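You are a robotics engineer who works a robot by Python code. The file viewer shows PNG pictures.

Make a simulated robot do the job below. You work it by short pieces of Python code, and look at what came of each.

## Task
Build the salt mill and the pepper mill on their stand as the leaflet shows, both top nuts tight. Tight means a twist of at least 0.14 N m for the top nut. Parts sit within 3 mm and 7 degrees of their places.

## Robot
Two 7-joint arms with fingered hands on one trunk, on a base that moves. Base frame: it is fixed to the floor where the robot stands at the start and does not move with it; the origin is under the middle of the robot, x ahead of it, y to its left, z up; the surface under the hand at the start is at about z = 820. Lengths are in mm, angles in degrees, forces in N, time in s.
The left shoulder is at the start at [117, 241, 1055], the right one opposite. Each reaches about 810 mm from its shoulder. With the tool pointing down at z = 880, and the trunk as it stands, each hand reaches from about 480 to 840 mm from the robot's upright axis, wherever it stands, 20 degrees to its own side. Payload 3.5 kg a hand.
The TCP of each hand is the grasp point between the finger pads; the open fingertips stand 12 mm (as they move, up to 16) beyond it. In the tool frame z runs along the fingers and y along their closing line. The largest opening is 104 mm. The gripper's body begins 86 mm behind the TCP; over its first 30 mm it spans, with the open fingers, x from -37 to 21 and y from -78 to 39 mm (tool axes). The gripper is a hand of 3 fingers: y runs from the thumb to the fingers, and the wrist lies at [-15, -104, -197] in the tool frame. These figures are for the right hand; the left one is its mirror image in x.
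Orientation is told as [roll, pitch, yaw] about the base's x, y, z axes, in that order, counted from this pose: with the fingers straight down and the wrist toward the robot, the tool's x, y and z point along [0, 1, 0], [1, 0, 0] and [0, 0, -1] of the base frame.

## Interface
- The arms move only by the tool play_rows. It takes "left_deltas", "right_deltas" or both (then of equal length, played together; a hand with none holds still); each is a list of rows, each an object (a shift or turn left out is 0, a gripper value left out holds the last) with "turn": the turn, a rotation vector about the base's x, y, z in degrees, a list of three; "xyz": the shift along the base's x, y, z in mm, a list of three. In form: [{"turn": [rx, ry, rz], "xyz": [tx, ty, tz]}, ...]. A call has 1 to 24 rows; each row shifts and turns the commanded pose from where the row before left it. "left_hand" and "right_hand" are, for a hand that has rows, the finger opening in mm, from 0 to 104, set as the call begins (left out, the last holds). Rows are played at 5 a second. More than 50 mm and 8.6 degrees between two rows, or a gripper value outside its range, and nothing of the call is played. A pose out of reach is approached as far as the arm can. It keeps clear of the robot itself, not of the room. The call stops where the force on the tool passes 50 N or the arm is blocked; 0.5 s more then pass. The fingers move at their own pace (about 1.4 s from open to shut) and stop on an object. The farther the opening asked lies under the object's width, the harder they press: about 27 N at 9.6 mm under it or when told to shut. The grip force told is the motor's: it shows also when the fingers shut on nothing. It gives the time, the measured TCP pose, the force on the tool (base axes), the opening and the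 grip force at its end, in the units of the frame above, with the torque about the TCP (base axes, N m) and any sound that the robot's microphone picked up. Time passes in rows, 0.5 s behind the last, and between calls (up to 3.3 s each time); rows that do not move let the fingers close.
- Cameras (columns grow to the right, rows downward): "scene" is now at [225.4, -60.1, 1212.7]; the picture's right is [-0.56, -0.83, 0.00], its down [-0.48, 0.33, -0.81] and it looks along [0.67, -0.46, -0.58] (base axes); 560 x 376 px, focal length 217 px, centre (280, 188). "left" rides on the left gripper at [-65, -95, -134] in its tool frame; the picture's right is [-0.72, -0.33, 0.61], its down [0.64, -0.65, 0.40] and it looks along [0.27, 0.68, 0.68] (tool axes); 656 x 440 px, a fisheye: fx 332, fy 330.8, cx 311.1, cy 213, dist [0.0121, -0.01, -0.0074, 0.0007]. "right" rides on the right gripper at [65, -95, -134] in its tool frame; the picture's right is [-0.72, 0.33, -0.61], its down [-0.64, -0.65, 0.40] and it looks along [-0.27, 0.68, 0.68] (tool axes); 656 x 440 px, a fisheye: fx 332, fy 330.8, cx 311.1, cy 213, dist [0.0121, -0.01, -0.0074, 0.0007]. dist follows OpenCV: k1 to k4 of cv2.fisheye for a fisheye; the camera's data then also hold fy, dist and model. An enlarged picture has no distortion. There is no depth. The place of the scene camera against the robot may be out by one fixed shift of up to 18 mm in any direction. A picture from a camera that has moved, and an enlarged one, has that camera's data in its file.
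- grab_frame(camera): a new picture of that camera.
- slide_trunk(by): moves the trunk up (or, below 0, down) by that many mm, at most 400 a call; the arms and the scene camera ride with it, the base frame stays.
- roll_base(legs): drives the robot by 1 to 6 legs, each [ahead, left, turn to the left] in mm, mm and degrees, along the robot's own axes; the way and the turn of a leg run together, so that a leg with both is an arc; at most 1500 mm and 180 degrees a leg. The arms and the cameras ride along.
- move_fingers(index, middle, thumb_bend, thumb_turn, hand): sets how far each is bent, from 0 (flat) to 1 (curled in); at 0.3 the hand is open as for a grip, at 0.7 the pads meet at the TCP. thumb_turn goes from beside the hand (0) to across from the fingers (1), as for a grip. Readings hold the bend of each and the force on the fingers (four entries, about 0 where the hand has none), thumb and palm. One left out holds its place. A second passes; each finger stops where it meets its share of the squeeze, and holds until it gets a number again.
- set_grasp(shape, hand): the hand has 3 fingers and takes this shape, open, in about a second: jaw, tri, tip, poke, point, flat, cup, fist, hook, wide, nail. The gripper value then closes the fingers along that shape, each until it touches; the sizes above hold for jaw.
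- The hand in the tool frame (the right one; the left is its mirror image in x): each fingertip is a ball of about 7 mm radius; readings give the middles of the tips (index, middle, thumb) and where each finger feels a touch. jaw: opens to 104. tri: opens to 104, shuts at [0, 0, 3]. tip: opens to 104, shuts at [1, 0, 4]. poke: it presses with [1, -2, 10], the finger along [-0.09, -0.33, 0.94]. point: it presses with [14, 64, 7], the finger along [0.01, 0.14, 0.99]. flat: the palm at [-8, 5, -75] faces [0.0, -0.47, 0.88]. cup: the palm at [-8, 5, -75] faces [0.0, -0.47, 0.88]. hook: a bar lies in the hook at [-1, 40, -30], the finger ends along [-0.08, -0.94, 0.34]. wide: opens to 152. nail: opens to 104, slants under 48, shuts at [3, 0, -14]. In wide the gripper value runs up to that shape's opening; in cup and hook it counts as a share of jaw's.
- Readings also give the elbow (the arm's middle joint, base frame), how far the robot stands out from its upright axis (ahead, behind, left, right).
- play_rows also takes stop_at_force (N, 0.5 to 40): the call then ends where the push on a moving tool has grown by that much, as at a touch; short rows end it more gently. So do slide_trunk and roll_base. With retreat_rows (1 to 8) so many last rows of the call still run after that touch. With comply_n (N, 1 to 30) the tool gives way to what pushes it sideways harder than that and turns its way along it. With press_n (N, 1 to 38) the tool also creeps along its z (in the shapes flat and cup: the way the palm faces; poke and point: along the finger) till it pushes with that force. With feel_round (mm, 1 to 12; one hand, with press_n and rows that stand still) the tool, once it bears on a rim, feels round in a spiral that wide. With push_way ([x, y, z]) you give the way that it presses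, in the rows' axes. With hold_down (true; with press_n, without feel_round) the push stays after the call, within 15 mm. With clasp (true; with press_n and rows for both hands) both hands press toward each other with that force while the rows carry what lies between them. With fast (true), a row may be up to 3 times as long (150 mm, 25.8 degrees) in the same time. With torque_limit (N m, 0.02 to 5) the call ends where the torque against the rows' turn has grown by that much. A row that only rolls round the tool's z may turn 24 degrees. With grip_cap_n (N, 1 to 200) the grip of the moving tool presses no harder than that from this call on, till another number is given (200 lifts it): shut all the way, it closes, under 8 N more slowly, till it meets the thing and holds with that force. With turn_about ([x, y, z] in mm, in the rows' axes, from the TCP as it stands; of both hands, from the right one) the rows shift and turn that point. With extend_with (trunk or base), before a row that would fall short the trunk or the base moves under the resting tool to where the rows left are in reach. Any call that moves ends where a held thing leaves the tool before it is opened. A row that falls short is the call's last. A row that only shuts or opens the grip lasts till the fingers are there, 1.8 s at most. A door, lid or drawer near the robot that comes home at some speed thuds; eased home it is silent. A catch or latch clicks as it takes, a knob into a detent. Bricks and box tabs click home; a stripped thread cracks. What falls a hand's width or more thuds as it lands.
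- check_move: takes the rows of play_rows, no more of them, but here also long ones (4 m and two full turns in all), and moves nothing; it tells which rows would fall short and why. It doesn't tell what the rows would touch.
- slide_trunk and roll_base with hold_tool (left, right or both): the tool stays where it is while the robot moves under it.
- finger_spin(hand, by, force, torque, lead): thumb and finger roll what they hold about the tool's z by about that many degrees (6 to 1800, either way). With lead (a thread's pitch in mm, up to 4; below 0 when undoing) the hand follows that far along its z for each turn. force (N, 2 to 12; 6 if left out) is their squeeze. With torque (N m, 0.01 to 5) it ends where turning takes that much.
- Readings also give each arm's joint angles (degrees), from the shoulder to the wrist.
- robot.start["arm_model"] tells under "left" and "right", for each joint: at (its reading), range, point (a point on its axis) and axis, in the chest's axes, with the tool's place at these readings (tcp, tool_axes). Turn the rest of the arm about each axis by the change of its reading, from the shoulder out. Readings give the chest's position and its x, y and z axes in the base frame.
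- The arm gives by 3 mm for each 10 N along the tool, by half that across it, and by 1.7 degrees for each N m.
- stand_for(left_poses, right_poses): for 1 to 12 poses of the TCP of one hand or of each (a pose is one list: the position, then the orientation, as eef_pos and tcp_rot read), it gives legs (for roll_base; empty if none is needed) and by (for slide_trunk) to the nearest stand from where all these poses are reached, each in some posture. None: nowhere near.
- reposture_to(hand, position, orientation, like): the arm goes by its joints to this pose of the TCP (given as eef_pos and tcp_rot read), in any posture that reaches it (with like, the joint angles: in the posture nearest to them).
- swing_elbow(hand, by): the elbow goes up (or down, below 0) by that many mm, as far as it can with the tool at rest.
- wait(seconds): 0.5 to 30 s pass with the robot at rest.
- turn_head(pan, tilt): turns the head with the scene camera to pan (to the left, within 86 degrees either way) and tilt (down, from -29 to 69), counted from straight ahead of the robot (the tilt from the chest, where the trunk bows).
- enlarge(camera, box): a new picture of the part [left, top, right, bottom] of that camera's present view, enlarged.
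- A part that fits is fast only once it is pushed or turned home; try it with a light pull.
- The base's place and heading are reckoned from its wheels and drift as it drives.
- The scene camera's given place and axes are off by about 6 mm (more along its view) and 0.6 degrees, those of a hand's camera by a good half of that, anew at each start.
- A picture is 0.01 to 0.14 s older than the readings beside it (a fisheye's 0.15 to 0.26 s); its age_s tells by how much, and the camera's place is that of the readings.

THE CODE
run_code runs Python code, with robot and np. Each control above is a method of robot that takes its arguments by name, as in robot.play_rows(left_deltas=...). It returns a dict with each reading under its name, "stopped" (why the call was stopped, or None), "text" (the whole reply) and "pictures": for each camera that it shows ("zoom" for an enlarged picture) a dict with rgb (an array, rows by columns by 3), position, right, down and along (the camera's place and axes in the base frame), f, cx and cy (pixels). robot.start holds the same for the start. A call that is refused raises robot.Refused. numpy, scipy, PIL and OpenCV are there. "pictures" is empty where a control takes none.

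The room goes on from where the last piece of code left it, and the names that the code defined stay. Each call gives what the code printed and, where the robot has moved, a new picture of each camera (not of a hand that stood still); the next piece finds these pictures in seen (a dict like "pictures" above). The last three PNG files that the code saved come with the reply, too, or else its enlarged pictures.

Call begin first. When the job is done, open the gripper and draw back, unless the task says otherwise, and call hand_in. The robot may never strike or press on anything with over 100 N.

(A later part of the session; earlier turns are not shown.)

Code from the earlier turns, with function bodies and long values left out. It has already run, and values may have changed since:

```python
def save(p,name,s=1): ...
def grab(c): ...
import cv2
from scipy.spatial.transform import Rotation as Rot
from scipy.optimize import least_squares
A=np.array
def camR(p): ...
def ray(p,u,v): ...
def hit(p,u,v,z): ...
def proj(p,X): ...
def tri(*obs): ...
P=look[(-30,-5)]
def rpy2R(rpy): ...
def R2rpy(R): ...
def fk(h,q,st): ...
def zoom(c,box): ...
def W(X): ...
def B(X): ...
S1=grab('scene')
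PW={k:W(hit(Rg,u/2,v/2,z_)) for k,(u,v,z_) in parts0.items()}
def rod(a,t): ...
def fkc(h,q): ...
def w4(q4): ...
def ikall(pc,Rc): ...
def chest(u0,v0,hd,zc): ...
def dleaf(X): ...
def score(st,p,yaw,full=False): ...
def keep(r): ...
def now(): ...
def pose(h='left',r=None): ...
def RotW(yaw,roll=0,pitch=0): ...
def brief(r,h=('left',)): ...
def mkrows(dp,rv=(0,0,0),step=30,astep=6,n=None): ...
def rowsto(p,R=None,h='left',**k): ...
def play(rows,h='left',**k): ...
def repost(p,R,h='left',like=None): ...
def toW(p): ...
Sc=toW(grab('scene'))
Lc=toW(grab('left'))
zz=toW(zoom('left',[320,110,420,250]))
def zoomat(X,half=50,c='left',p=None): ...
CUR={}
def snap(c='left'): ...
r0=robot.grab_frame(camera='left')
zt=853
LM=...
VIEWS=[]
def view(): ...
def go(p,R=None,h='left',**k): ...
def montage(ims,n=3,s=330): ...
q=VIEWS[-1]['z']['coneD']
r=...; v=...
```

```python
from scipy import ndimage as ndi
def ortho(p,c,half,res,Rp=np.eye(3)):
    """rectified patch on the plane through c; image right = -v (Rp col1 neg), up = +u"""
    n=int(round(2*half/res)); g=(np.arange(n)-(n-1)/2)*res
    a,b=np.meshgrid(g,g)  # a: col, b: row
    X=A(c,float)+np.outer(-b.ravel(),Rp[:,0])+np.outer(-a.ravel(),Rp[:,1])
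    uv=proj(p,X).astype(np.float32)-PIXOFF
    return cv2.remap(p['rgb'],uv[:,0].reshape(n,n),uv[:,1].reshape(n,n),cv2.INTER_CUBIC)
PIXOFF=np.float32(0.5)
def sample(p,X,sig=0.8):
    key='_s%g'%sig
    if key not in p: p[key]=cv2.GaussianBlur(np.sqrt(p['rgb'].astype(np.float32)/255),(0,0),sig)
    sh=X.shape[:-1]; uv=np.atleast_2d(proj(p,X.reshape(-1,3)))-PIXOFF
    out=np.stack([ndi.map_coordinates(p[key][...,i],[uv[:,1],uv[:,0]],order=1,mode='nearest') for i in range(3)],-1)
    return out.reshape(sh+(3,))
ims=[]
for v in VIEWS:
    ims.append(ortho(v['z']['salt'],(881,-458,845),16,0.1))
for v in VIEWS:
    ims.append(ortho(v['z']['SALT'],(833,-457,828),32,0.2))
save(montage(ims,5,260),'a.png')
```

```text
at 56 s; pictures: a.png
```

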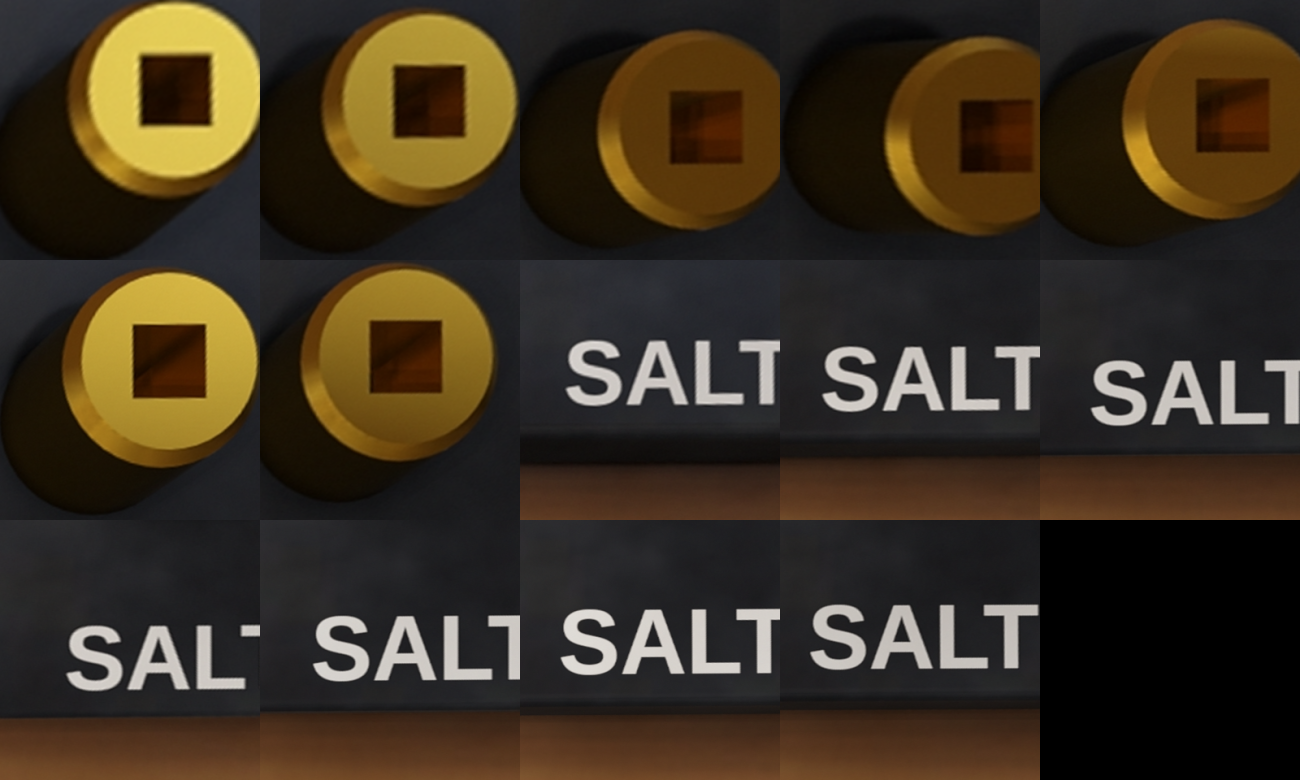

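```python
def shape_pts(kind,par,n=72):
    if kind=='c':
        t=np.arange(n)*2*np.pi/n; N=np.c_[np.cos(t),np.sin(t)]; return par[:2]+par[2]*N,N
    m=n//4; s=np.linspace(-0.75,0.75,m); Ps=[];Ns=[]
    for k in range(4):
        a=np.radians(par[3])+k*np.pi/2; nn=A([np.cos(a),np.sin(a)]); tt=A([-nn[1],nn[0]])
        Ps.append(par[:2]+par[2]/2*(nn+np.outer(s,tt))); Ns.append(np.tile(nn,(m,1)))
    return np.vstack(Ps),np.vstack(Ns)
def to3(P2,o,Rp): return o+P2[...,0:1]*Rp[:,0]+P2[...,1:2]*Rp[:,1]
def coarse(p,kind,o,size,ang=0,win=8,Rp=np.eye(3),res=0.2,sizes=(1,),angs=(0,),cap=0.05):
    half=win+size*max(sizes)*(1 if kind=='c' else 0.72)+2; n=int(2*half/res)|1; g=(np.arange(n)-n//2)*res
    a,b=np.meshgrid(g,g,indexing='ij'); I=sample(p,to3(np.stack([a,b],-1),A(o,float),Rp),1.2)
    gx=ndi.gaussian_filter(I,(1,1,0),order=(1,0,0)); gy=ndi.gaussian_filter(I,(1,1,0),order=(0,1,0))
    w=int(win/res); best=(-1,)
    for s in sizes:
      for da in angs:
        P2,N=shape_pts(kind,A([0,0,size*s,ang+da]),48); acc=0
        for pp,nn in zip(P2,N):
            i,j=(np.round(pp/res)+n//2).astype(int)
            acc=acc+np.minimum(np.linalg.norm(gx[i-w:i+w+1,j-w:j+w+1]*nn[0]+gy[i-w:i+w+1,j-w:j+w+1]*nn[1],axis=-1),cap)**0.7
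        i,j=np.unravel_index(acc.argmax(),acc.shape)
        if acc[i,j]>best[0]: best=(acc[i,j],A([(i-w)*res,(j-w)*res,size*s,ang+da]))
    return best[1]
def refine(p,kind,o,par,Rp=np.eye(3),ws=(0.8,0.5,0.3),mask=None,fixsize=False,minG=0.03):
    par=A(par,float);o=A(o,float)
    for w in ws:
        P2,N=shape_pts(kind,par,96); d=np.linspace(-w,w,41)
        I=sample(p,to3(P2[:,None]+d[None,:,None]*N[:,None],o,Rp),1.0)
        G=np.linalg.norm(np.gradient(ndi.gaussian_filter1d(I,1.0,axis=1),d[1]-d[0],axis=1),axis=-1)
        i=G.argmax(1); gm=G.max(1); ok=(i>0)&(i<40)&(gm>minG)
        if mask is not None: ok&=mask(P2,N)
        E=(P2+d[i][:,None]*N)[ok]; idx=np.where(ok)[0]
        if ok.sum()<10: return None
        def res(x):
            if kind=='c': return np.linalg.norm(E-x[:2],axis=1)-(par[2] if fixsize else x[2])
            a=np.radians(x[3])+(idx//24)*np.pi/2
            return (E[:,0]-x[0])*np.cos(a)+(E[:,1]-x[1])*np.sin(a)-(par[2] if fixsize else x[2])/2
        s=least_squares(res,par,loss='cauchy',f_scale=0.08); x=s.x
        if fixsize: x[2]=par[2]
        par=x
    rr=res(par)
    return dict(c=to3(par[:2],o,Rp),size=par[2],ang=par[3],inl=float((abs(rr)<0.15).sum()/96),kind=kind,Rp=Rp,E=to3(E,o,Rp),rr=rr)
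def fit(p,kind,o,size,ang=0,win=8,Rp=np.eye(3),sizes=(1,),angs=(0,),**k):
    return refine(p,kind,o,coarse(p,kind,o,size,ang,win,Rp,sizes=sizes,angs=angs),Rp,**k)
def overlay(p,fits,s=1.0,pts=()):
    im=cv2.resize(p['rgb'],None,fx=s,fy=s,interpolation=cv2.INTER_CUBIC).copy()
    for f in fits:
        if f is None: continue
        P2,_=shape_pts(f['kind'],A([0,0,f['size'],f['ang']]),48)
        for u,v in proj(p,to3(P2,f['c'],f['Rp'])): cv2.circle(im,(int(round((u*s-0.5)*16)),int(round((v*s-0.5)*16))),14,(0,255,255),-1,cv2.LINE_AA,4)
    for X in pts:
        u,v=proj(p,X); cv2.drawMarker(im,(int(u*s),int(v*s)),(255,0,0),cv2.MARKER_CROSS,10,1)
    return im
def fs(f): return None if f is None else '%s size %.2f ang %.1f inl %.2f'%(np.array2string(f['c'],precision=2),f['size'],f['ang'],f['inl'])
OBS=[]
for i,v in enumerate(VIEWS):
    for k,o,sz,angs in (('salt',(884,-464,845),8.8,(0,)),('pep',(884,-586,845),8.8,(0,)),('headL',(741,-254,856),8.8,range(-45,45,5))):
        if k not in v['z']: continue
        f=fit(v['z'][k],'s',o,sz,angs=angs); print(i,k,fs(f))
        if f and f['inl']>0.75: OBS.append((i,k,v['z'][k],proj(v['z'][k],f['c'])))
```

```text
0 salt [ 885.92 -463.61  845.  ] size 8.54 ang 0.4 inl 0.89
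0 pep [ 886.31 -585.26  845.  ] size 8.44 ang 0.4 inl 0.84
0 headL [ 735.18 -262.71  856.  ] size 22.19 ang 18.3 inl 0.25
1 salt [ 884.49 -462.86  845.  ] size 8.68 ang 0.3 inl 0.98
1 pep [ 885.02 -584.03  845.  ] size 8.53 ang 0.2 inl 0.92
1 headL [ 739.73 -253.35  856.  ] size 7.04 ang 18.7 inl 1.00
2 salt [ 881.32 -464.92  845.  ] size 8.90 ang -0.1 inl 1.00
2 pep [ 882.06 -587.11  845.  ] size 8.82 ang 0.3 inl 0.88
2 headL None
3 salt [ 880.22 -468.65  845.  ] size 8.85 ang 0.3 inl 1.00
3 pep [ 882.2  -583.73  845.  ] size 11.12 ang -6.2 inl 0.27
3 headL [ 733.64 -254.04  856.  ] size -0.00 ang 14.9 inl 1.00
4 salt [ 882.78 -465.73  845.  ] size 8.97 ang 0.1 inl 1.00
4 pep [ 883.52 -588.54  845.  ] size 8.89 ang 0.1 inl 0.92
4 headL [ 738.78 -254.26  856.  ] size 6.67 ang 18.8 inl 0.97
5 salt [ 884.53 -462.85  845.  ] size 8.95 ang 0.1 inl 1.00
5 pep [ 885.15 -586.1   845.  ] size 8.79 ang -0.1 inl 1.00
6 salt [ 885.08 -459.96  845.  ] size 8.83 ang 0.2 inl 1.00
6 pep [ 885.43 -581.68  845.  ] size 8.56 ang 0.4 inl 0.58
at 56 s; pictures: none, as the robot has not moved
```

```python
OBS=[o for o in OBS if not (o[0]==3 and o[1]=='headL')]
def gray(a): return cv2.cvtColor(a,cv2.COLOR_RGB2GRAY).astype(np.float32)
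def match(p,c,T,res=0.1,win=8):
    half=T.shape[0]*res/2+win; I=gray(ortho(p,c,half,res)); M=cv2.matchTemplate(I,T,cv2.TM_CCOEFF_NORMED)
    _,mx,_,(j,i)=cv2.minMaxLoc(M)
    if not(0<i<M.shape[0]-1 and 0<j<M.shape[1]-1): return None,0
    di=0.5*(M[i-1,j]-M[i+1,j])/(M[i-1,j]-2*M[i,j]+M[i+1,j]); dj=0.5*(M[i,j-1]-M[i,j+1])/(M[i,j-1]-2*M[i,j]+M[i,j+1])
    return A(c,float)+A([-(i+di-(M.shape[0]-1)/2)*res,-(j+dj-(M.shape[1]-1)/2)*res,0]),mx
ZS=830
LET={'S':('SALT',(835,-447,ZS)),'LT':('SALT',(835,-478,ZS)),'PE':('PEPPER',(836,-570,ZS)),'ER':('PEPPER',(836,-600,ZS))}
TM={k:gray(ortho(VIEWS[5]['z'][s],c,10,0.1)) for k,(s,c) in LET.items()}
save(np.hstack(list(TM.values())).astype(np.uint8),'a.png')
for i,v in enumerate(VIEWS):
    for k,(s,c) in LET.items():
        X,mx=match(v['z'][s],c,TM[k]); 
        if mx>0.85: OBS.append((i,k,v['z'][s],proj(v['z'][s],X)))
        else: print('miss',i,k,mx)
def corr(p,x):
    q={k:v for k,v in p.items()}; R=camR(p); q['position']=A(p['position'])+R@x[:3]; R2=R@Rot.from_rotvec(np.radians(x[3:6])).as_matrix()
    q['right'],q['down'],q['along']=R2.T; return q
def bundle(OBS,nv,sp=0.5,sr=0.08):
    names=sorted({o[1] for o in OBS}); X0=[tri(*[(o[2],*o[3]) for o in OBS if o[1]==n])[0] for n in names]
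    def f(x):
        r=[];Xs=x[6+6*nv:].reshape(-1,3)
        for i,k,p,uv in OBS:
            q=corr(p,x[:6]+x[6+6*i:12+6*i]); r+=list((proj(q,Xs[names.index(k)])-uv)/0.4)
        e=x[6:6+6*nv].reshape(-1,6)/A([sp]*3+[sr]*3)
        return np.r_[r,e.ravel(),x[:6]/A([3,3,3,.4,.4,.4])]
    s=least_squares(f,np.r_[np.zeros(6+6*nv),np.ravel(X0)],loss='soft_l1',f_scale=2)
    cov=np.linalg.inv(s.jac.T@s.jac)
    return s.x[:6],s.x[6:6+6*nv].reshape(-1,6),dict(zip(names,s.x[6+6*nv:].reshape(-1,3))),s.fun[:2*len(OBS)].reshape(-1,2)*0.4,np.sqrt(np.diag(cov))
np.set_printoptions(precision=2)
HE,EV,XL,rs,sd=bundle(OBS,len(VIEWS)); print(HE,sd[:6]);print(EV);print(XL);print(np.abs(rs).max(),rs.std(),sd[-3:])
```

```text
[ 0.79  0.95 -1.65 -0.01  0.3  -0.02] [1.98 1.54 2.21 0.14 0.11 0.2 ]
[[-0.14 -0.17  0.31 -0.01 -0.05  0.04]
 [-0.57  0.01 -0.24  0.09 -0.02  0.  ]
 [-0.37  0.04  0.42 -0.04 -0.06 -0.01]
 [ 0.53  0.   -0.22  0.    0.06 -0.  ]
 [ 0.21 -0.01  0.07 -0.03  0.01  0.01]
 [ 0.19  0.12  0.15 -0.    0.03  0.03]
 [ 0.14  0.04 -0.55 -0.    0.04 -0.07]]
{'ER': array([ 831.81, -593.11,  833.68]), 'LT': array([ 830.83, -472.75,  834.89]), 'PE': array([ 831.81, -563.42,  833.97]), 'S': array([ 830.85, -442.33,  835.16]), 'headL': array([ 737.05, -251.57,  857.01]), 'pep': array([ 879.23, -577.47,  849.98]), 'salt': array([ 878.4 , -456.92,  851.24])}
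0.4475588841036142 0.12984423670411877 [0.81 0.83 3.26]
at 56 s; pictures: a.png
```

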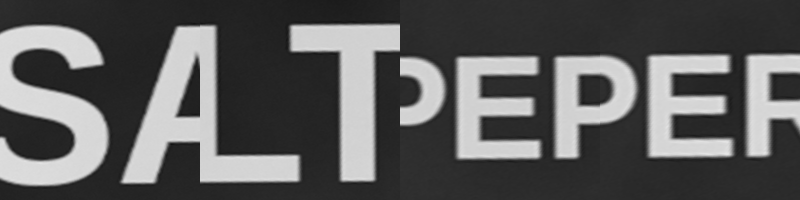

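```python
LM.update(salt=XL['salt'],pep=XL['pep'],SALT=A([831,-457,835.]),PEPPER=A([832,-578,834.]),headL=XL['headL']); LM.pop('coneD')
def tilt(R,rv): return Rot.from_rotvec(rv,degrees=True).as_matrix()@R
for p_,R_ in [((880,-310,980),tilt(RotW(-60),(0,18,0))),((880,-320,980),tilt(RotW(-70),(0,-20,0))),((880,-350,960),tilt(RotW(-70),(-25,0,0))),((880,-290,980),tilt(RotW(-70),(18,0,0))),((880,-330,980),RotW(-95))]:
    r=go(p_,R_); brief(r); v=view()
def addobs(i):
    v=VIEWS[i]
    for k,sz,ang in (('salt',8.8,0),('pep',8.8,0),('headL',6.8,18.7)):
        if k not in v['z']: continue
        q=corr(v['z'][k],HE); f=fit(q,'s',XL[k],sz,ang,win=4)
        if f and f['inl']>0.75 and abs(f['size']-sz)<0.4: OBS.append((i,k,v['z'][k],proj(q,f['c'])))
        else: print('miss',i,k,fs(f))
    for k,(s,c) in LET.items():
        if s not in v['z']: continue
        q=corr(v['z'][s],HE); X,mx=match(q,XL[k],TM[k])
        if mx>0.85: OBS.append((i,k,v['z'][s],proj(q,X)))
        else: print('miss',i,k,mx)
for i in range(7,len(VIEWS)): addobs(i)
def bundle(OBS,nv,sp=0.5,sr=0.08):
    names=sorted({o[1] for o in OBS}); X0=[tri(*[(o[2],*o[3]) for o in OBS if o[1]==n])[0] for n in names]
    def f(x):
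        r=[];Xs=x[6+6*nv:].reshape(-1,3);Z=dict(zip(names,Xs[:,2]))
        for i,k,p,uv in OBS:
            q=corr(p,x[:6]+x[6+6*i:12+6*i]); r+=list((proj(q,Xs[names.index(k)])-uv)/0.3)
        e=x[6:6+6*nv].reshape(-1,6)/A([sp]*3+[sr]*3)
        return np.r_[r,e.ravel(),x[:6]/A([3,3,3,.4,.4,.4]),A([Z['S']-Z['LT'],Z['S']-Z['PE'],Z['S']-Z['ER'],Z['salt']-Z['pep']])/0.05]
    s=least_squares(f,np.r_[np.zeros(6+6*nv),np.ravel(X0)],loss='soft_l1',f_scale=2,x_scale='jac')
    cov=np.linalg.inv(s.jac.T@s.jac)
    return s.x[:6],s.x[6:6+6*nv].reshape(-1,6),dict(zip(names,s.x[6+6*nv:].reshape(-1,3))),s.fun[:2*len(OBS)].reshape(-1,2)*0.3,np.sqrt(np.diag(cov))
HE,EV,XL,rs,sd=bundle(OBS,len(VIEWS)); print(HE,sd[:6]);print(EV);print(XL);print(np.abs(rs).max(),rs.std(),sd[-3:])
```

```text
t 57.8 stopped None
left W [ 880.47 -310.16  980.7 ] [-15.8   9.  -61.4] F [-0.47  0.77  0.2 ] T [0.01, -0.01, 0.01] w 103.6 gf 0.0 elb [ 726.47    0.46 1134.2 ] q [90.4, 92.0, -68.8, 86.4, 105.5, -73.0, 0.1]
t 60.2 stopped None
left W [ 877.19 -320.4   981.1 ] [ 18.9  -7.  -70.9] F [ 0.3  -0.41 -0.9 ] T [0.0, 0.04, -0.04] w 103.6 gf 0.0 elb [ 698.61   46.95 1137.8 ] q [88.6, 103.5, -72.2, 117.9, 70.4, -51.4, 8.6]
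t 62.3 stopped None
left W [ 882.9  -350.62  960.2 ] [ -9.2 -23.5 -68.4] F [ 0.69 -0.78  1.  ] T [-0.02, -0.02, -0.01] w 103.6 gf 0.1 elb [ 693.84   50.79 1126.1 ] q [95.0, 104.0, -90.2, 101.8, 124.4, -27.5, -30.1]
t 64.9 stopped None
left W [ 879.19 -289.9   978.5 ] [  6.7  17.3 -68.8] F [ 0.04 -0.09 -0.4 ] T [0.02, 0.02, -0.02] w 103.6 gf 0.1 elb [ 732.78  -14.25 1128.4 ] q [89.5, 89.9, -63.4, 96.7, 86.5, -84.5, -3.7]
t 67.0 stopped None
left W [ 879.53 -329.68  981.1 ] [  0.1  -0.5 -95.2] F [-0.71  0.33  0.5 ] T [0.0, 0.01, 0.01] w 103.6 gf 0.0 elb [ 733.34   -8.36 1128.1 ] q [86.8, 90.5, -64.8, 86.2, 112.6, -70.8, -39.7]
miss 8 pep [ 881.53 -575.55  849.98] size 8.40 ang 0.4 inl 0.92
[-1.49  1.13 -5.71  0.18  0.15 -0.37] [0.7  0.69 0.85 0.08 0.07 0.12]
[[ 0.14 -0.1   0.75 -0.07 -0.04  0.02]
 [-0.58  0.28 -0.15  0.04 -0.   -0.  ]
 [-0.27  0.31  0.31 -0.04 -0.05  0.01]
 [ 1.16  0.36 -0.81  0.05  0.03  0.04]
 [ 0.25 -0.06  0.18 -0.01 -0.01  0.01]
 [-0.16 -0.16  0.51  0.01  0.01  0.01]
 [-0.22  0.26 -0.4  -0.02  0.02 -0.1 ]
 [ 0.64 -0.27 -0.    0.03  0.08  0.02]
 [-0.1  -0.14 -0.78  0.1  -0.08 -0.02]
 [-0.31  0.31  0.21 -0.01 -0.02  0.01]
 [-0.77 -0.63 -1.24 -0.09  0.01 -0.04]
 [ 0.46 -0.18  0.98  0.02  0.06  0.02]]
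{'ER': array([ 832.44, -592.  ,  840.38]), 'LT': array([ 831.15, -472.19,  840.41]), 'PE': array([ 832.37, -562.48,  840.37]), 'S': array([ 831.1 , -441.85,  840.39]), 'headL': array([ 736.64, -251.26,  860.94]), 'pep': array([ 879.81, -576.37,  856.29]), 'salt': array([ 878.77, -456.31,  856.28])}
0.4393354672479291 0.14357676290337235 [0.63 0.68 1.  ]
at 68 s; pictures: scene, left, 162_zoom.png, 163_zoom.png, 164_zoom.png
```

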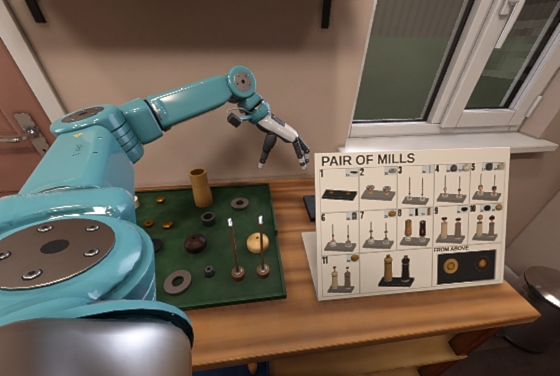

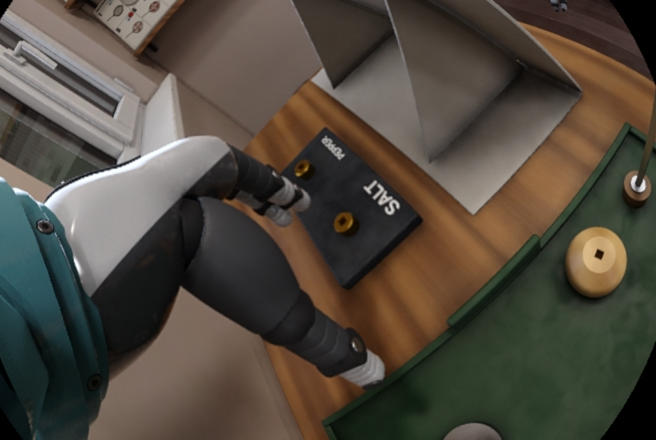

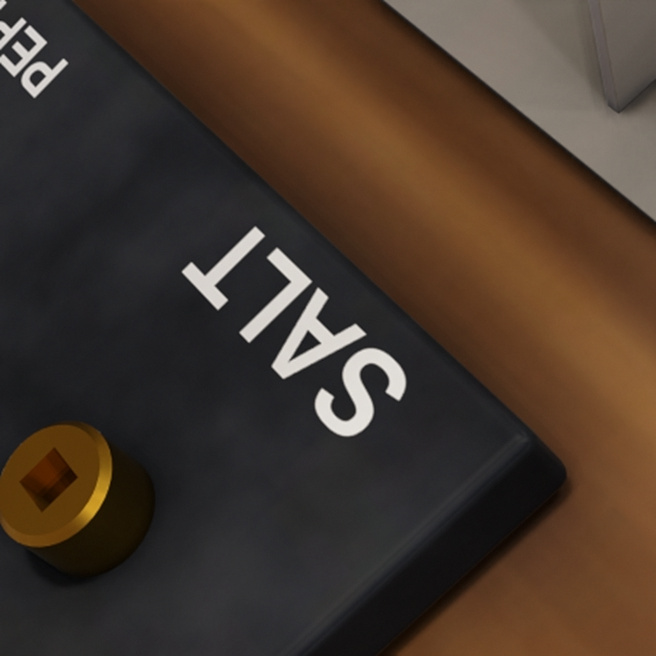

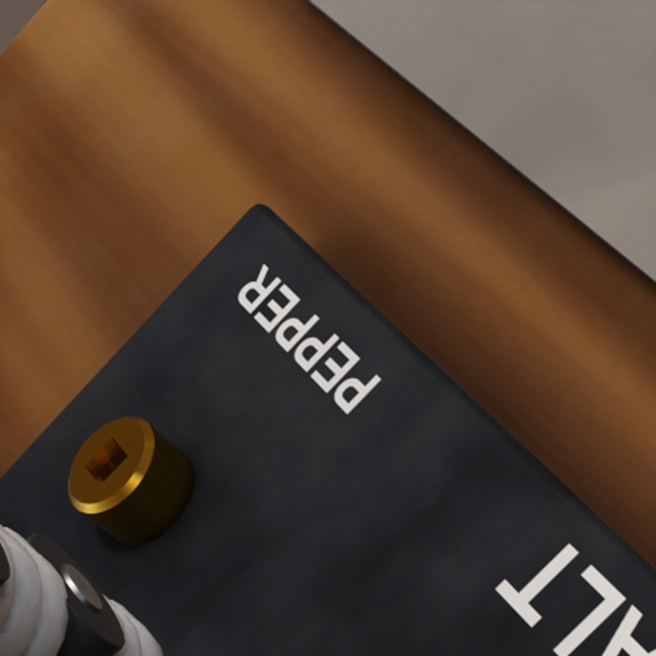

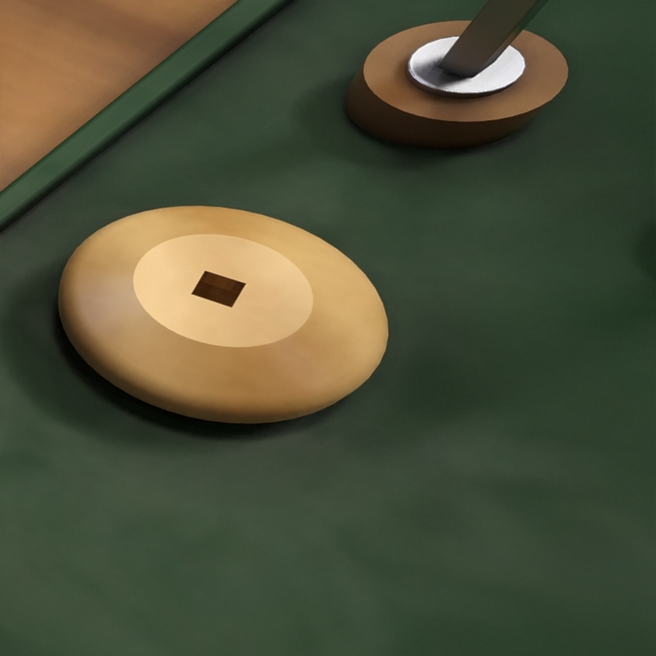

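```python
def snap(c='left'):
    r=robot.grab_frame(camera=c); p=toW(r['pictures'][c]); CUR[c]=corr(p,HE) if c=='left' else p; return CUR[c]
def zoomat(X,half=50,c='left',p=None):
    p=p or CUR[c]; u,v=proj(p,X)
    H,Wd=p['rgb'].shape[:2]
    if not(8<u<Wd-8 and 8<v<H-8): return None
    hh=min(half,u,Wd-u,v,H-v)
    q=toW(zoom(c,[u-hh,v-hh,u+hh,v+hh])); return corr(q,HE) if c=='left' else q
r=go((860,-200,1060),RotW(-70))
r=keep(robot.slide_trunk(by=90,hold_tool='left'))
for k in PW:
    if k!='headL': PW[k]=PW[k]+A([0,-14,3])
PW['headL']=XL['headL']
SV=[]
def survey(keys):
    now(); p=snap(); v=dict(full=p,z={})
    for k in keys:
        q=zoomat(PW[k],36)
        if q is not None: v['z'][k]=q
    SV.append(v); return v
for i,(p_,R_) in enumerate([((850,-30,1060),RotW(-60)),((850,130,1060),RotW(-60)),((830,150,1060),RotW(-15))]):
    r=go(p_,R_); brief(r); v=survey(PW)
    im=cv2.resize(v['full']['rgb'],None,fx=1.5,fy=1.5,interpolation=cv2.INTER_CUBIC)
    for k,X in PW.items():
        u,w=proj(v['full'],X)*1.5; cv2.circle(im,(int(u),int(w)),2,(255,0,0),-1); cv2.putText(im,k,(int(u)+10,int(w)-10),0,0.4,(255,255,0))
    save(im,'abc'[i]+'.png')
```

```text
t 73.1 stopped None
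left W [ 850.64  -28.25 1059.9 ] [ -0.    0.1 -60. ] F [-0.1  -0.27 -0.2 ] T [-0.05, -0.02, 0.02] w 103.6 gf 0.1 elb [ 553.54  175.15 1225.3 ] q [93.6, 135.1, -81.1, 101.0, 114.2, -64.9, -35.7]
t 75.2 stopped None
left W [ 847.35  128.11 1060.3 ] [ -0.1  -0.4 -60.2] F [-0.18 -0.08  0.3 ] T [-0.01, -0.01, 0.0] w 103.6 gf 0.0 elb [ 536.18  181.62 1213.8 ] q [97.7, 138.7, -80.8, 74.0, 120.1, -82.0, -63.2]
t 77.8 stopped None
left W [ 831.75  149.96 1059.  ] [ -0.3  -0.2 -14.9] F [ 0.31 -0.19  0.7 ] T [0.02, 0.01, -0.01] w 103.6 gf 0.1 elb [ 506.54  166.14 1097.2 ] q [128.9, 146.8, -70.9, 98.8, 72.6, -91.7, -12.0]
at 78 s; pictures: scene, right, left, a.png, b.png, c.png
```

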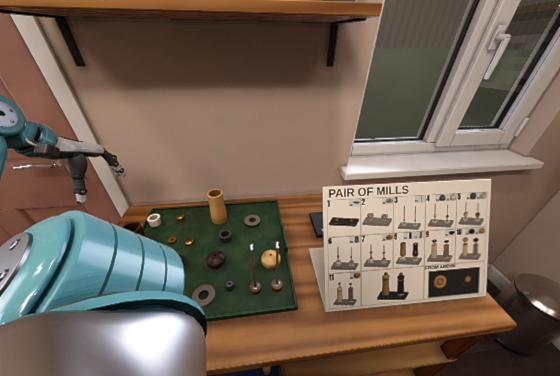

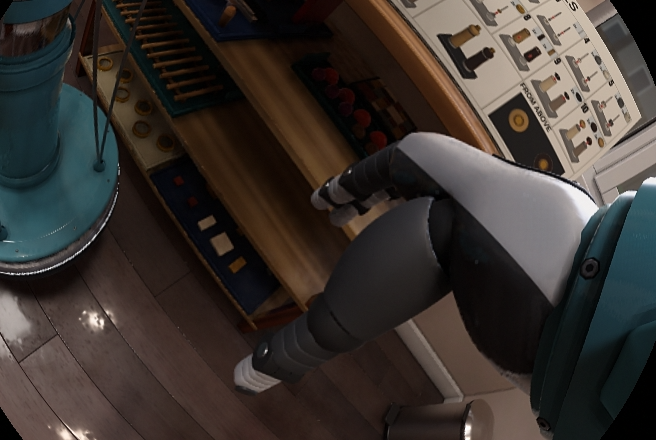

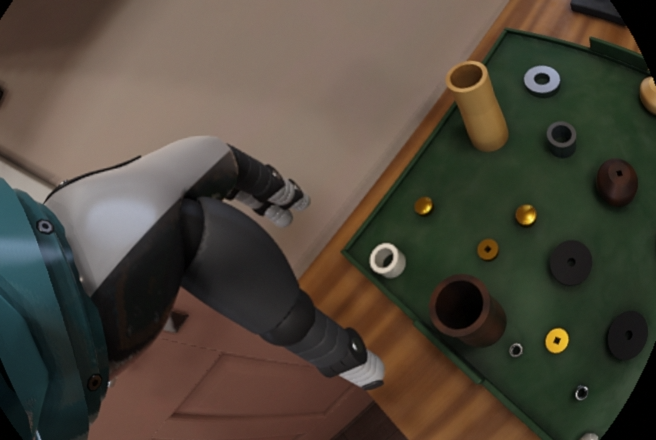

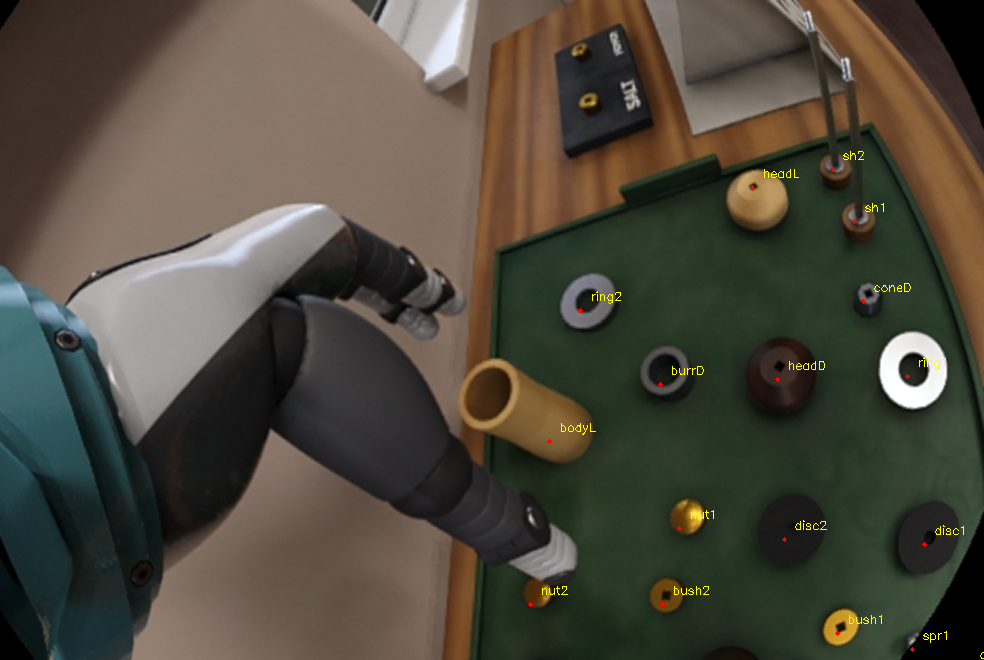

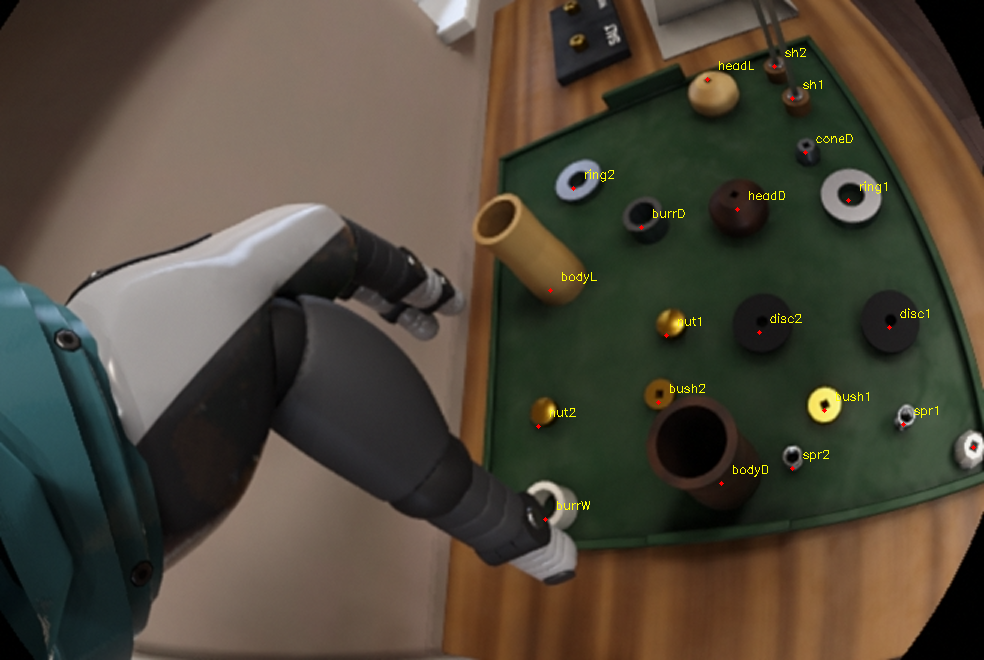

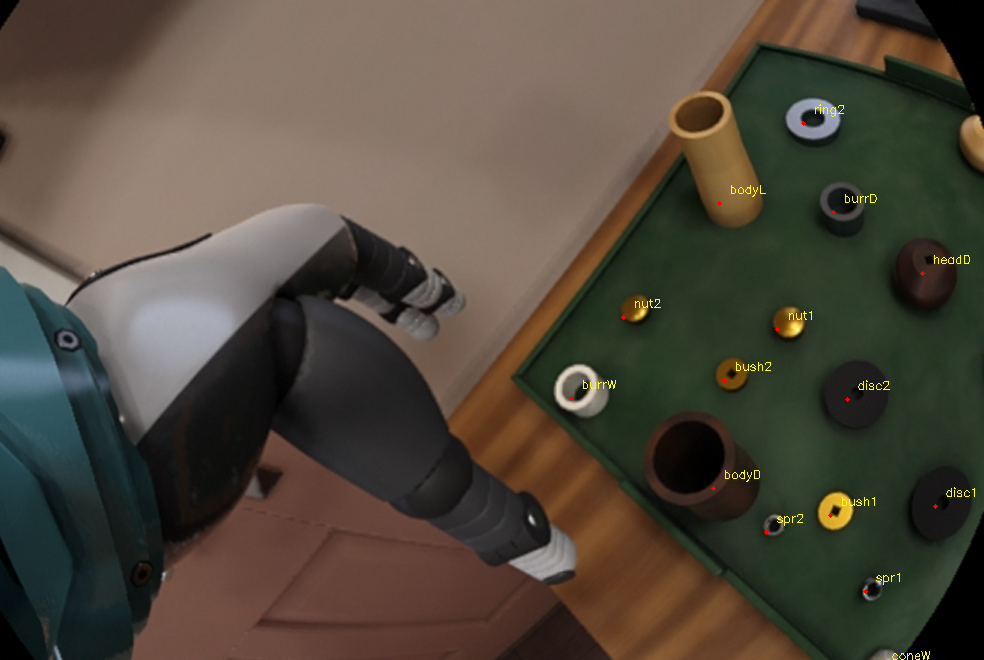

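```python
px={'ring2':[(588,300),(577,180),(812,118)],'burrD':[(664,372),(642,216),(842,201)],'headD':[(780,367),(734,194),(929,259)],'ring1':[(913,369),(851,194),None],'coneD':[(868,294),(806,146),None],
'nut1':[(686,516),(670,322),(789,321)],'nut2':[None,(543,410),(635,308)],'bush2':[(666,595),(659,393),(731,373)],'bush1':[(840,626),(824,404),(835,510)],'disc2':[(791,529),(761,321),(856,393)],'disc1':[(929,537),(890,320),(943,503)],
'bodyL':[(488,396),(497,219),(697,115)],'bodyD':[None,(692,444),(690,459)],'spr2':[None,(792,456),(773,524)],'spr1':[None,(906,415),(873,588)],'burrW':[None,(548,502),(578,387)]}
for k,l in px.items():
    X,e=tri(*[(SV[i]['full'],a[0]/1.5,a[1]/1.5) for i,a in enumerate(l) if a]); print(k,X,e); PW[k]=X
PW['coneW']=hit(SV[1]['full'],972/1.5,448/1.5,845)
ims=[]
for k in PW:
    for v in SV:
        if k in v['z'] and (k not in('bodyL','bodyD')) and not (v is SV[0] and k in('nut2','spr1','spr2','coneW','burrW','bush1','disc1')) and not (k=='burrW' and v is SV[1]):
            im=v['z'][k]['rgb'].copy(); cv2.putText(im,k,(10,50),0,1.6,(255,255,0),3); ims.append(im); break
save(montage(ims,6,240),'a.png')
```

```text
ring2 [ 909.12 -204.76  834.22] [1.7, 0.9, 0.8]
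burrD [ 839.72 -116.26  847.24] [0.9, 1.0, 1.4]
headD [751.21 -95.86 861.49] [1.0, 0.8, 0.7]
ring1 [650.7  -79.48 837.12] [0.4, 0.4]
coneD [ 670.84 -142.48  839.21] [0.7, 0.7]
nut1 [830.17  -6.44 839.29] [0.5, 0.4, 0.1]
nut2 [946.33  51.25 844.33] [0.1, 0.1]
bush2 [845.86  50.47 835.55] [1.0, 0.4, 0.7]
bush1 [720.81  83.19 833.17] [0.7, 0.5, 0.3]
disc2 [756.32  11.42 838.62] [1.2, 0.9, 0.4]
disc1 [655.82  35.26 836.23] [0.5, 1.1, 0.6]
bodyL [936.08 -83.1  941.16] [1.1, 0.3, 1.3]
bodyD [800.76 118.41 933.34] [0.3, 0.3]
spr2 [749.73 116.94 843.15] [0.1, 0.1]
spr1 [662.65 105.98 839.51] [0.0, 0.0]
burrW [930.82 132.5  860.54] [1.1, 1.1]
at 78 s; pictures: a.png
```

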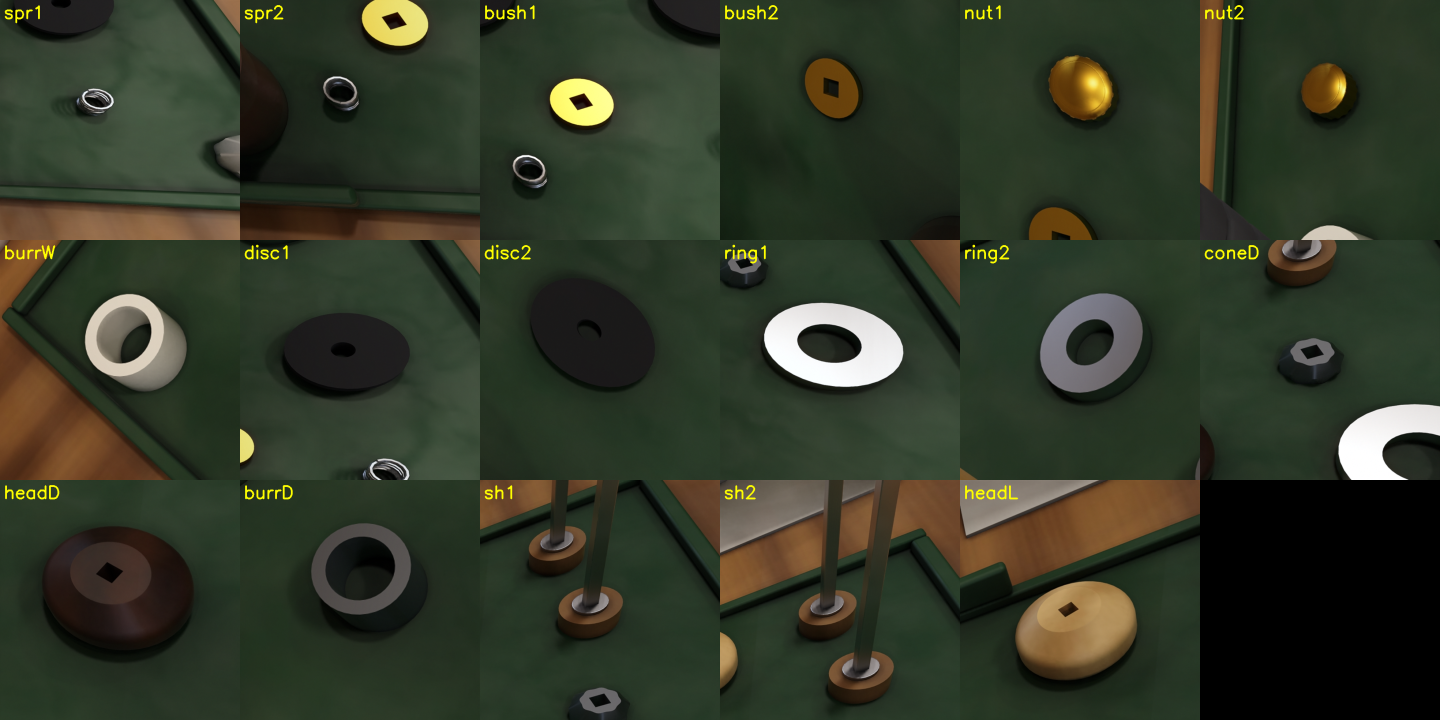

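```python
def mfit(pics,kind,o,size,sizes=(1,),angs=(0,),win=4,verbose=True):
    o=A(o,float);ang=0
    for it in range(2):
        F=[(p,fit(p,kind,o,size,ang,win=win,sizes=sizes,angs=angs)) for p in pics]
        F=[(p,f) for p,f in F if f and f['inl']>0.45]
        if len(F)<2: 
            print('   few',[fs(f) for p,f in F]); return o,size,ang
        o,e=tri(*[(p,*proj(p,f['c'])) for p,f in F]); size=np.median([f['size'] for p,f in F]); ang=np.median([f['ang'] for p,f in F]); sizes=(1,);angs=(0,);win=2
    if verbose: print('   ',o,e,[(round(f['size'],2),round(f['ang'],1),round(f['inl'],2)) for p,f in F])
    return o,size,ang
def pics(k,idx=(0,1,2)): return [SV[i]['z'][k] for i in idx if k in SV[i]['z']]
S9=np.arange(0.88,1.13,0.03)
for k,r_ in [('ring1',27),('ring1',12.5),('ring2',27),('ring2',12.5),('burrD',17),('burrD',12.5),('disc1',26),('disc2',26),('disc2',5),('bush1',12),('bush2',12),('headD',14)]:
    print(k,r_); mfit(pics(k),'c',PW[k],r_,S9)
for k in ('bush1','bush2','coneD','headD'):
    print(k); mfit(pics(k),'s',PW[k],6.8,angs=range(-45,45,5))
```

```text
ring1 27
    [650.48 -79.31 836.52] [0.7, 0.7] [(np.float64(27.26), np.float64(0.0), 0.99), (np.float64(27.2), np.float64(0.0), 0.98)]
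ring1 12.5
    [650.5  -79.25 836.64] [0.7, 0.7] [(np.float64(12.56), np.float64(0.0), 1.0), (np.float64(12.56), np.float64(0.0), 0.96)]
ring2 27
    [ 907.8  -203.13  835.53] [0.7, 0.4, 0.4] [(np.float64(27.31), np.float64(0.0), 0.99), (np.float64(27.3), np.float64(0.0), 0.83), (np.float64(27.34), np.float64(0.0), 0.88)]
ring2 12.5
    [ 907.76 -203.08  835.61] [0.7, 0.4, 0.4] [(np.float64(12.62), np.float64(0.0), 0.98), (np.float64(12.57), np.float64(0.0), 0.86), (np.float64(12.61), np.float64(0.0), 0.9)]
burrD 17
    [ 839.04 -116.64  848.53] [0.8, 0.5, 0.5] [(np.float64(19.17), np.float64(0.0), 1.0), (np.float64(19.14), np.float64(0.0), 0.98), (np.float64(19.17), np.float64(0.0), 0.98)]
burrD 12.5
    [ 839.06 -116.66  848.52] [0.8, 0.5, 0.5] [(np.float64(13.33), np.float64(0.0), 1.0), (np.float64(13.3), np.float64(0.0), 0.96), (np.float64(13.34), np.float64(0.0), 0.99)]
disc1 26
    [655.89  35.6  836.35] [0.6, 0.7, 0.2] [(np.float64(24.16), np.float64(0.0), 0.74), (np.float64(24.16), np.float64(0.0), 0.97), (np.float64(24.31), np.float64(0.0), 0.58)]
disc2 26
    [755.95  11.25 836.7 ] [0.8, 0.7, 0.2] [(np.float64(24.25), np.float64(0.0), 0.98), (np.float64(24.23), np.float64(0.0), 0.97), (np.float64(24.31), np.float64(0.0), 0.95)]
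disc2 5
    [755.94  11.22 836.73] [0.8, 0.7, 0.3] [(np.float64(4.73), np.float64(0.0), 0.74), (np.float64(4.75), np.float64(0.0), 0.91), (np.float64(4.79), np.float64(0.0), 0.98)]
bush1 12
    [720.39  83.71 833.36] [0.7, 0.7, 0.0] [(np.float64(12.1), np.float64(0.0), 1.0), (np.float64(12.15), np.float64(0.0), 1.0), (np.float64(12.2), np.float64(0.0), 1.0)]
bush2 12
    [845.91  50.75 833.73] [0.9, 0.6, 0.3] [(np.float64(12.1), np.float64(0.0), 1.0), (np.float64(12.1), np.float64(0.0), 1.0), (np.float64(12.14), np.float64(0.0), 1.0)]
headD 14
    [751.23 -97.36 858.08] [0.8, 0.6, 0.4] [(np.float64(14.1), np.float64(0.0), 1.0), (np.float64(14.08), np.float64(0.0), 0.72), (np.float64(14.13), np.float64(0.0), 0.86)]
bush1
    [720.39  83.72 833.41] [0.7, 0.7, 0.0] [(np.float64(6.74), np.float64(15.3), 1.0), (np.float64(6.65), np.float64(15.3), 1.0), (np.float64(6.69), np.float64(15.3), 0.99)]
bush2
    [845.9   50.75 833.81] [0.9, 0.6, 0.3] [(np.float64(6.75), np.float64(-7.9), 1.0), (np.float64(6.78), np.float64(-8.2), 1.0), (np.float64(6.77), np.float64(-8.2), 1.0)]
coneD
    [ 670.65 -142.11  840.31] [0.7, 0.7] [(np.float64(6.69), np.float64(7.6), 1.0), (np.float64(6.6), np.float64(7.6), 0.96)]
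headD
    [751.26 -97.4  858.02] [0.8, 0.6, 0.4] [(np.float64(6.71), np.float64(-47.1), 1.0), (np.float64(6.67), np.float64(-46.9), 1.0), (np.float64(6.69), np.float64(-47.0), 0.99)]
at 78 s; pictures: none, as the robot has not moved
```

```python
PW.update(ring1=A([650.5,-79.3,836.3]),ring2=A([907.8,-203.1,835.8]),burrD=A([839,-116.6,848.5]),disc1=A([655.9,35.6,836.5]),disc2=A([756,11.2,836.5]),bush1=A([720.4,83.7,833.5]),bush2=A([845.9,50.7,833.5]),headD=A([751.2,-97.4,858]),coneD=A([670.6,-142.1,840.3]))
r=go((850,20,1060),RotW(-60)); r=go((860,-200,1040),RotW(-75)); brief(r)
ZERO={'xyz':[0,0,0]}
def grip(w,n=1,**k): return keep(robot.play_rows(left_deltas=[ZERO]*n,left_hand=float(w),**k))
TIPS={};ims=[]
for sh in ('jaw','tri','tip'):
    robot.set_grasp(shape=sh,hand='left')
    for w in (75,55,38,24,12,5):
        r=grip(w,3); TIPS[sh,w]=A(r['left_fingertips']); print(sh,w,r['left_grip_width'],r['left_fingertips'],r['left_bend'])
        if w in (55,24,5): ims.append(snap()['rgb'][120:400,180:460])
save(montage(ims,3,330),'a.png')
```

```text
t 82.5 stopped None
left W [ 859.61 -202.48 1038.7 ] [ -0.4  -0.2 -74.9] F [ 0.41  0.3  -0.3 ] T [-0.01, 0.0, 0.01] w 103.6 gf 0.1 elb [ 663.4    90.77 1139.3 ] q [138.0, 113.6, -110.0, 102.1, 93.0, -76.6, -22.7]
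jaw 75 75.8 [[-6.0, 43.9, 4.6], [10.5, 44.1, 4.7], [-0.1, -45.3, 2.8]] [0.42, 0.41, 0.4, 0.99]
jaw 55 54.2 [[-6.2, 33.8, 4.1], [11.5, 34.5, 4.7], [-0.2, -35.1, 2.5]] [0.49, 0.49, 0.49, 1.0]
jaw 38 35.9 [[-5.7, 25.8, 4.6], [10.4, 25.7, 3.7], [0.1, -27.4, 2.8]] [0.55, 0.55, 0.57, 1.0]
jaw 24 22.6 [[-6.0, 18.8, 3.9], [11.8, 20.1, 4.4], [0.7, -19.3, 3.0]] [0.61, 0.6, 0.62, 1.0]
jaw 12 12.0 [[-6.7, 13.2, 3.9], [10.6, 13.4, 4.3], [-0.1, -13.5, 3.6]] [0.65, 0.65, 0.66, 1.0]
jaw 5 2.9 [[-6.9, 8.9, 4.1], [11.1, 10.5, 3.8], [0.0, -8.8, 2.9]] [0.68, 0.68, 0.7, 1.0]
tri 75 72.6 [[-8.8, 44.7, 3.6], [9.5, 44.2, 4.2], [0.7, -46.4, 3.0]] [0.41, 0.41, 0.42, 0.99]
tri 55 54.6 [[-9.1, 35.0, 3.8], [8.6, 35.3, 4.0], [1.0, -35.8, 3.2]] [0.49, 0.49, 0.5, 1.0]
tri 38 38.6 [[-9.0, 26.1, 3.5], [8.9, 26.3, 3.8], [-0.1, -27.0, 3.1]] [0.55, 0.56, 0.54, 1.0]
tri 24 22.0 [[-7.7, 17.1, 3.9], [9.0, 19.7, 4.0], [-0.5, -19.9, 3.4]] [0.61, 0.61, 0.61, 1.0]
tri 12 11.3 [[-7.7, 11.3, 2.6], [8.5, 11.6, 3.9], [-0.4, -11.6, 3.3]] [0.67, 0.66, 0.66, 1.0]
tri 5 4.0 [[-7.8, 9.0, 4.2], [8.6, 7.3, 3.7], [-0.1, -7.7, 3.0]] [0.68, 0.7, 0.69, 1.0]
tip 75 75.6 [[-0.3, 44.4, 4.1], [8.8, -4.6, -48.0], [-0.2, -44.3, 3.2]] [0.41, 0.93, 0.41, 1.0]
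tip 55 54.2 [[-0.2, 34.8, 4.5], [8.8, -4.6, -48.0], [-0.1, -35.4, 3.5]] [0.48, 0.93, 0.5, 1.0]
tip 38 39.7 [[0.9, 26.8, 3.7], [8.8, -4.6, -48.0], [-0.3, -26.9, 2.6]] [0.55, 0.93, 0.54, 1.0]
tip 24 23.2 [[0.2, 19.0, 4.5], [8.8, -4.6, -48.0], [0.5, -19.1, 3.2]] [0.6, 0.93, 0.61, 1.0]
tip 12 12.4 [[0.5, 12.6, 3.8], [8.8, -4.6, -48.0], [-0.1, -14.4, 3.1]] [0.64, 0.93, 0.65, 1.0]
tip 5 5.2 [[-0.9, 9.1, 4.5], [8.8, -4.6, -48.0], [-0.1, -10.0, 3.2]] [0.68, 0.93, 0.68, 1.0]
at 111 s; pictures: scene, left, a.png
```

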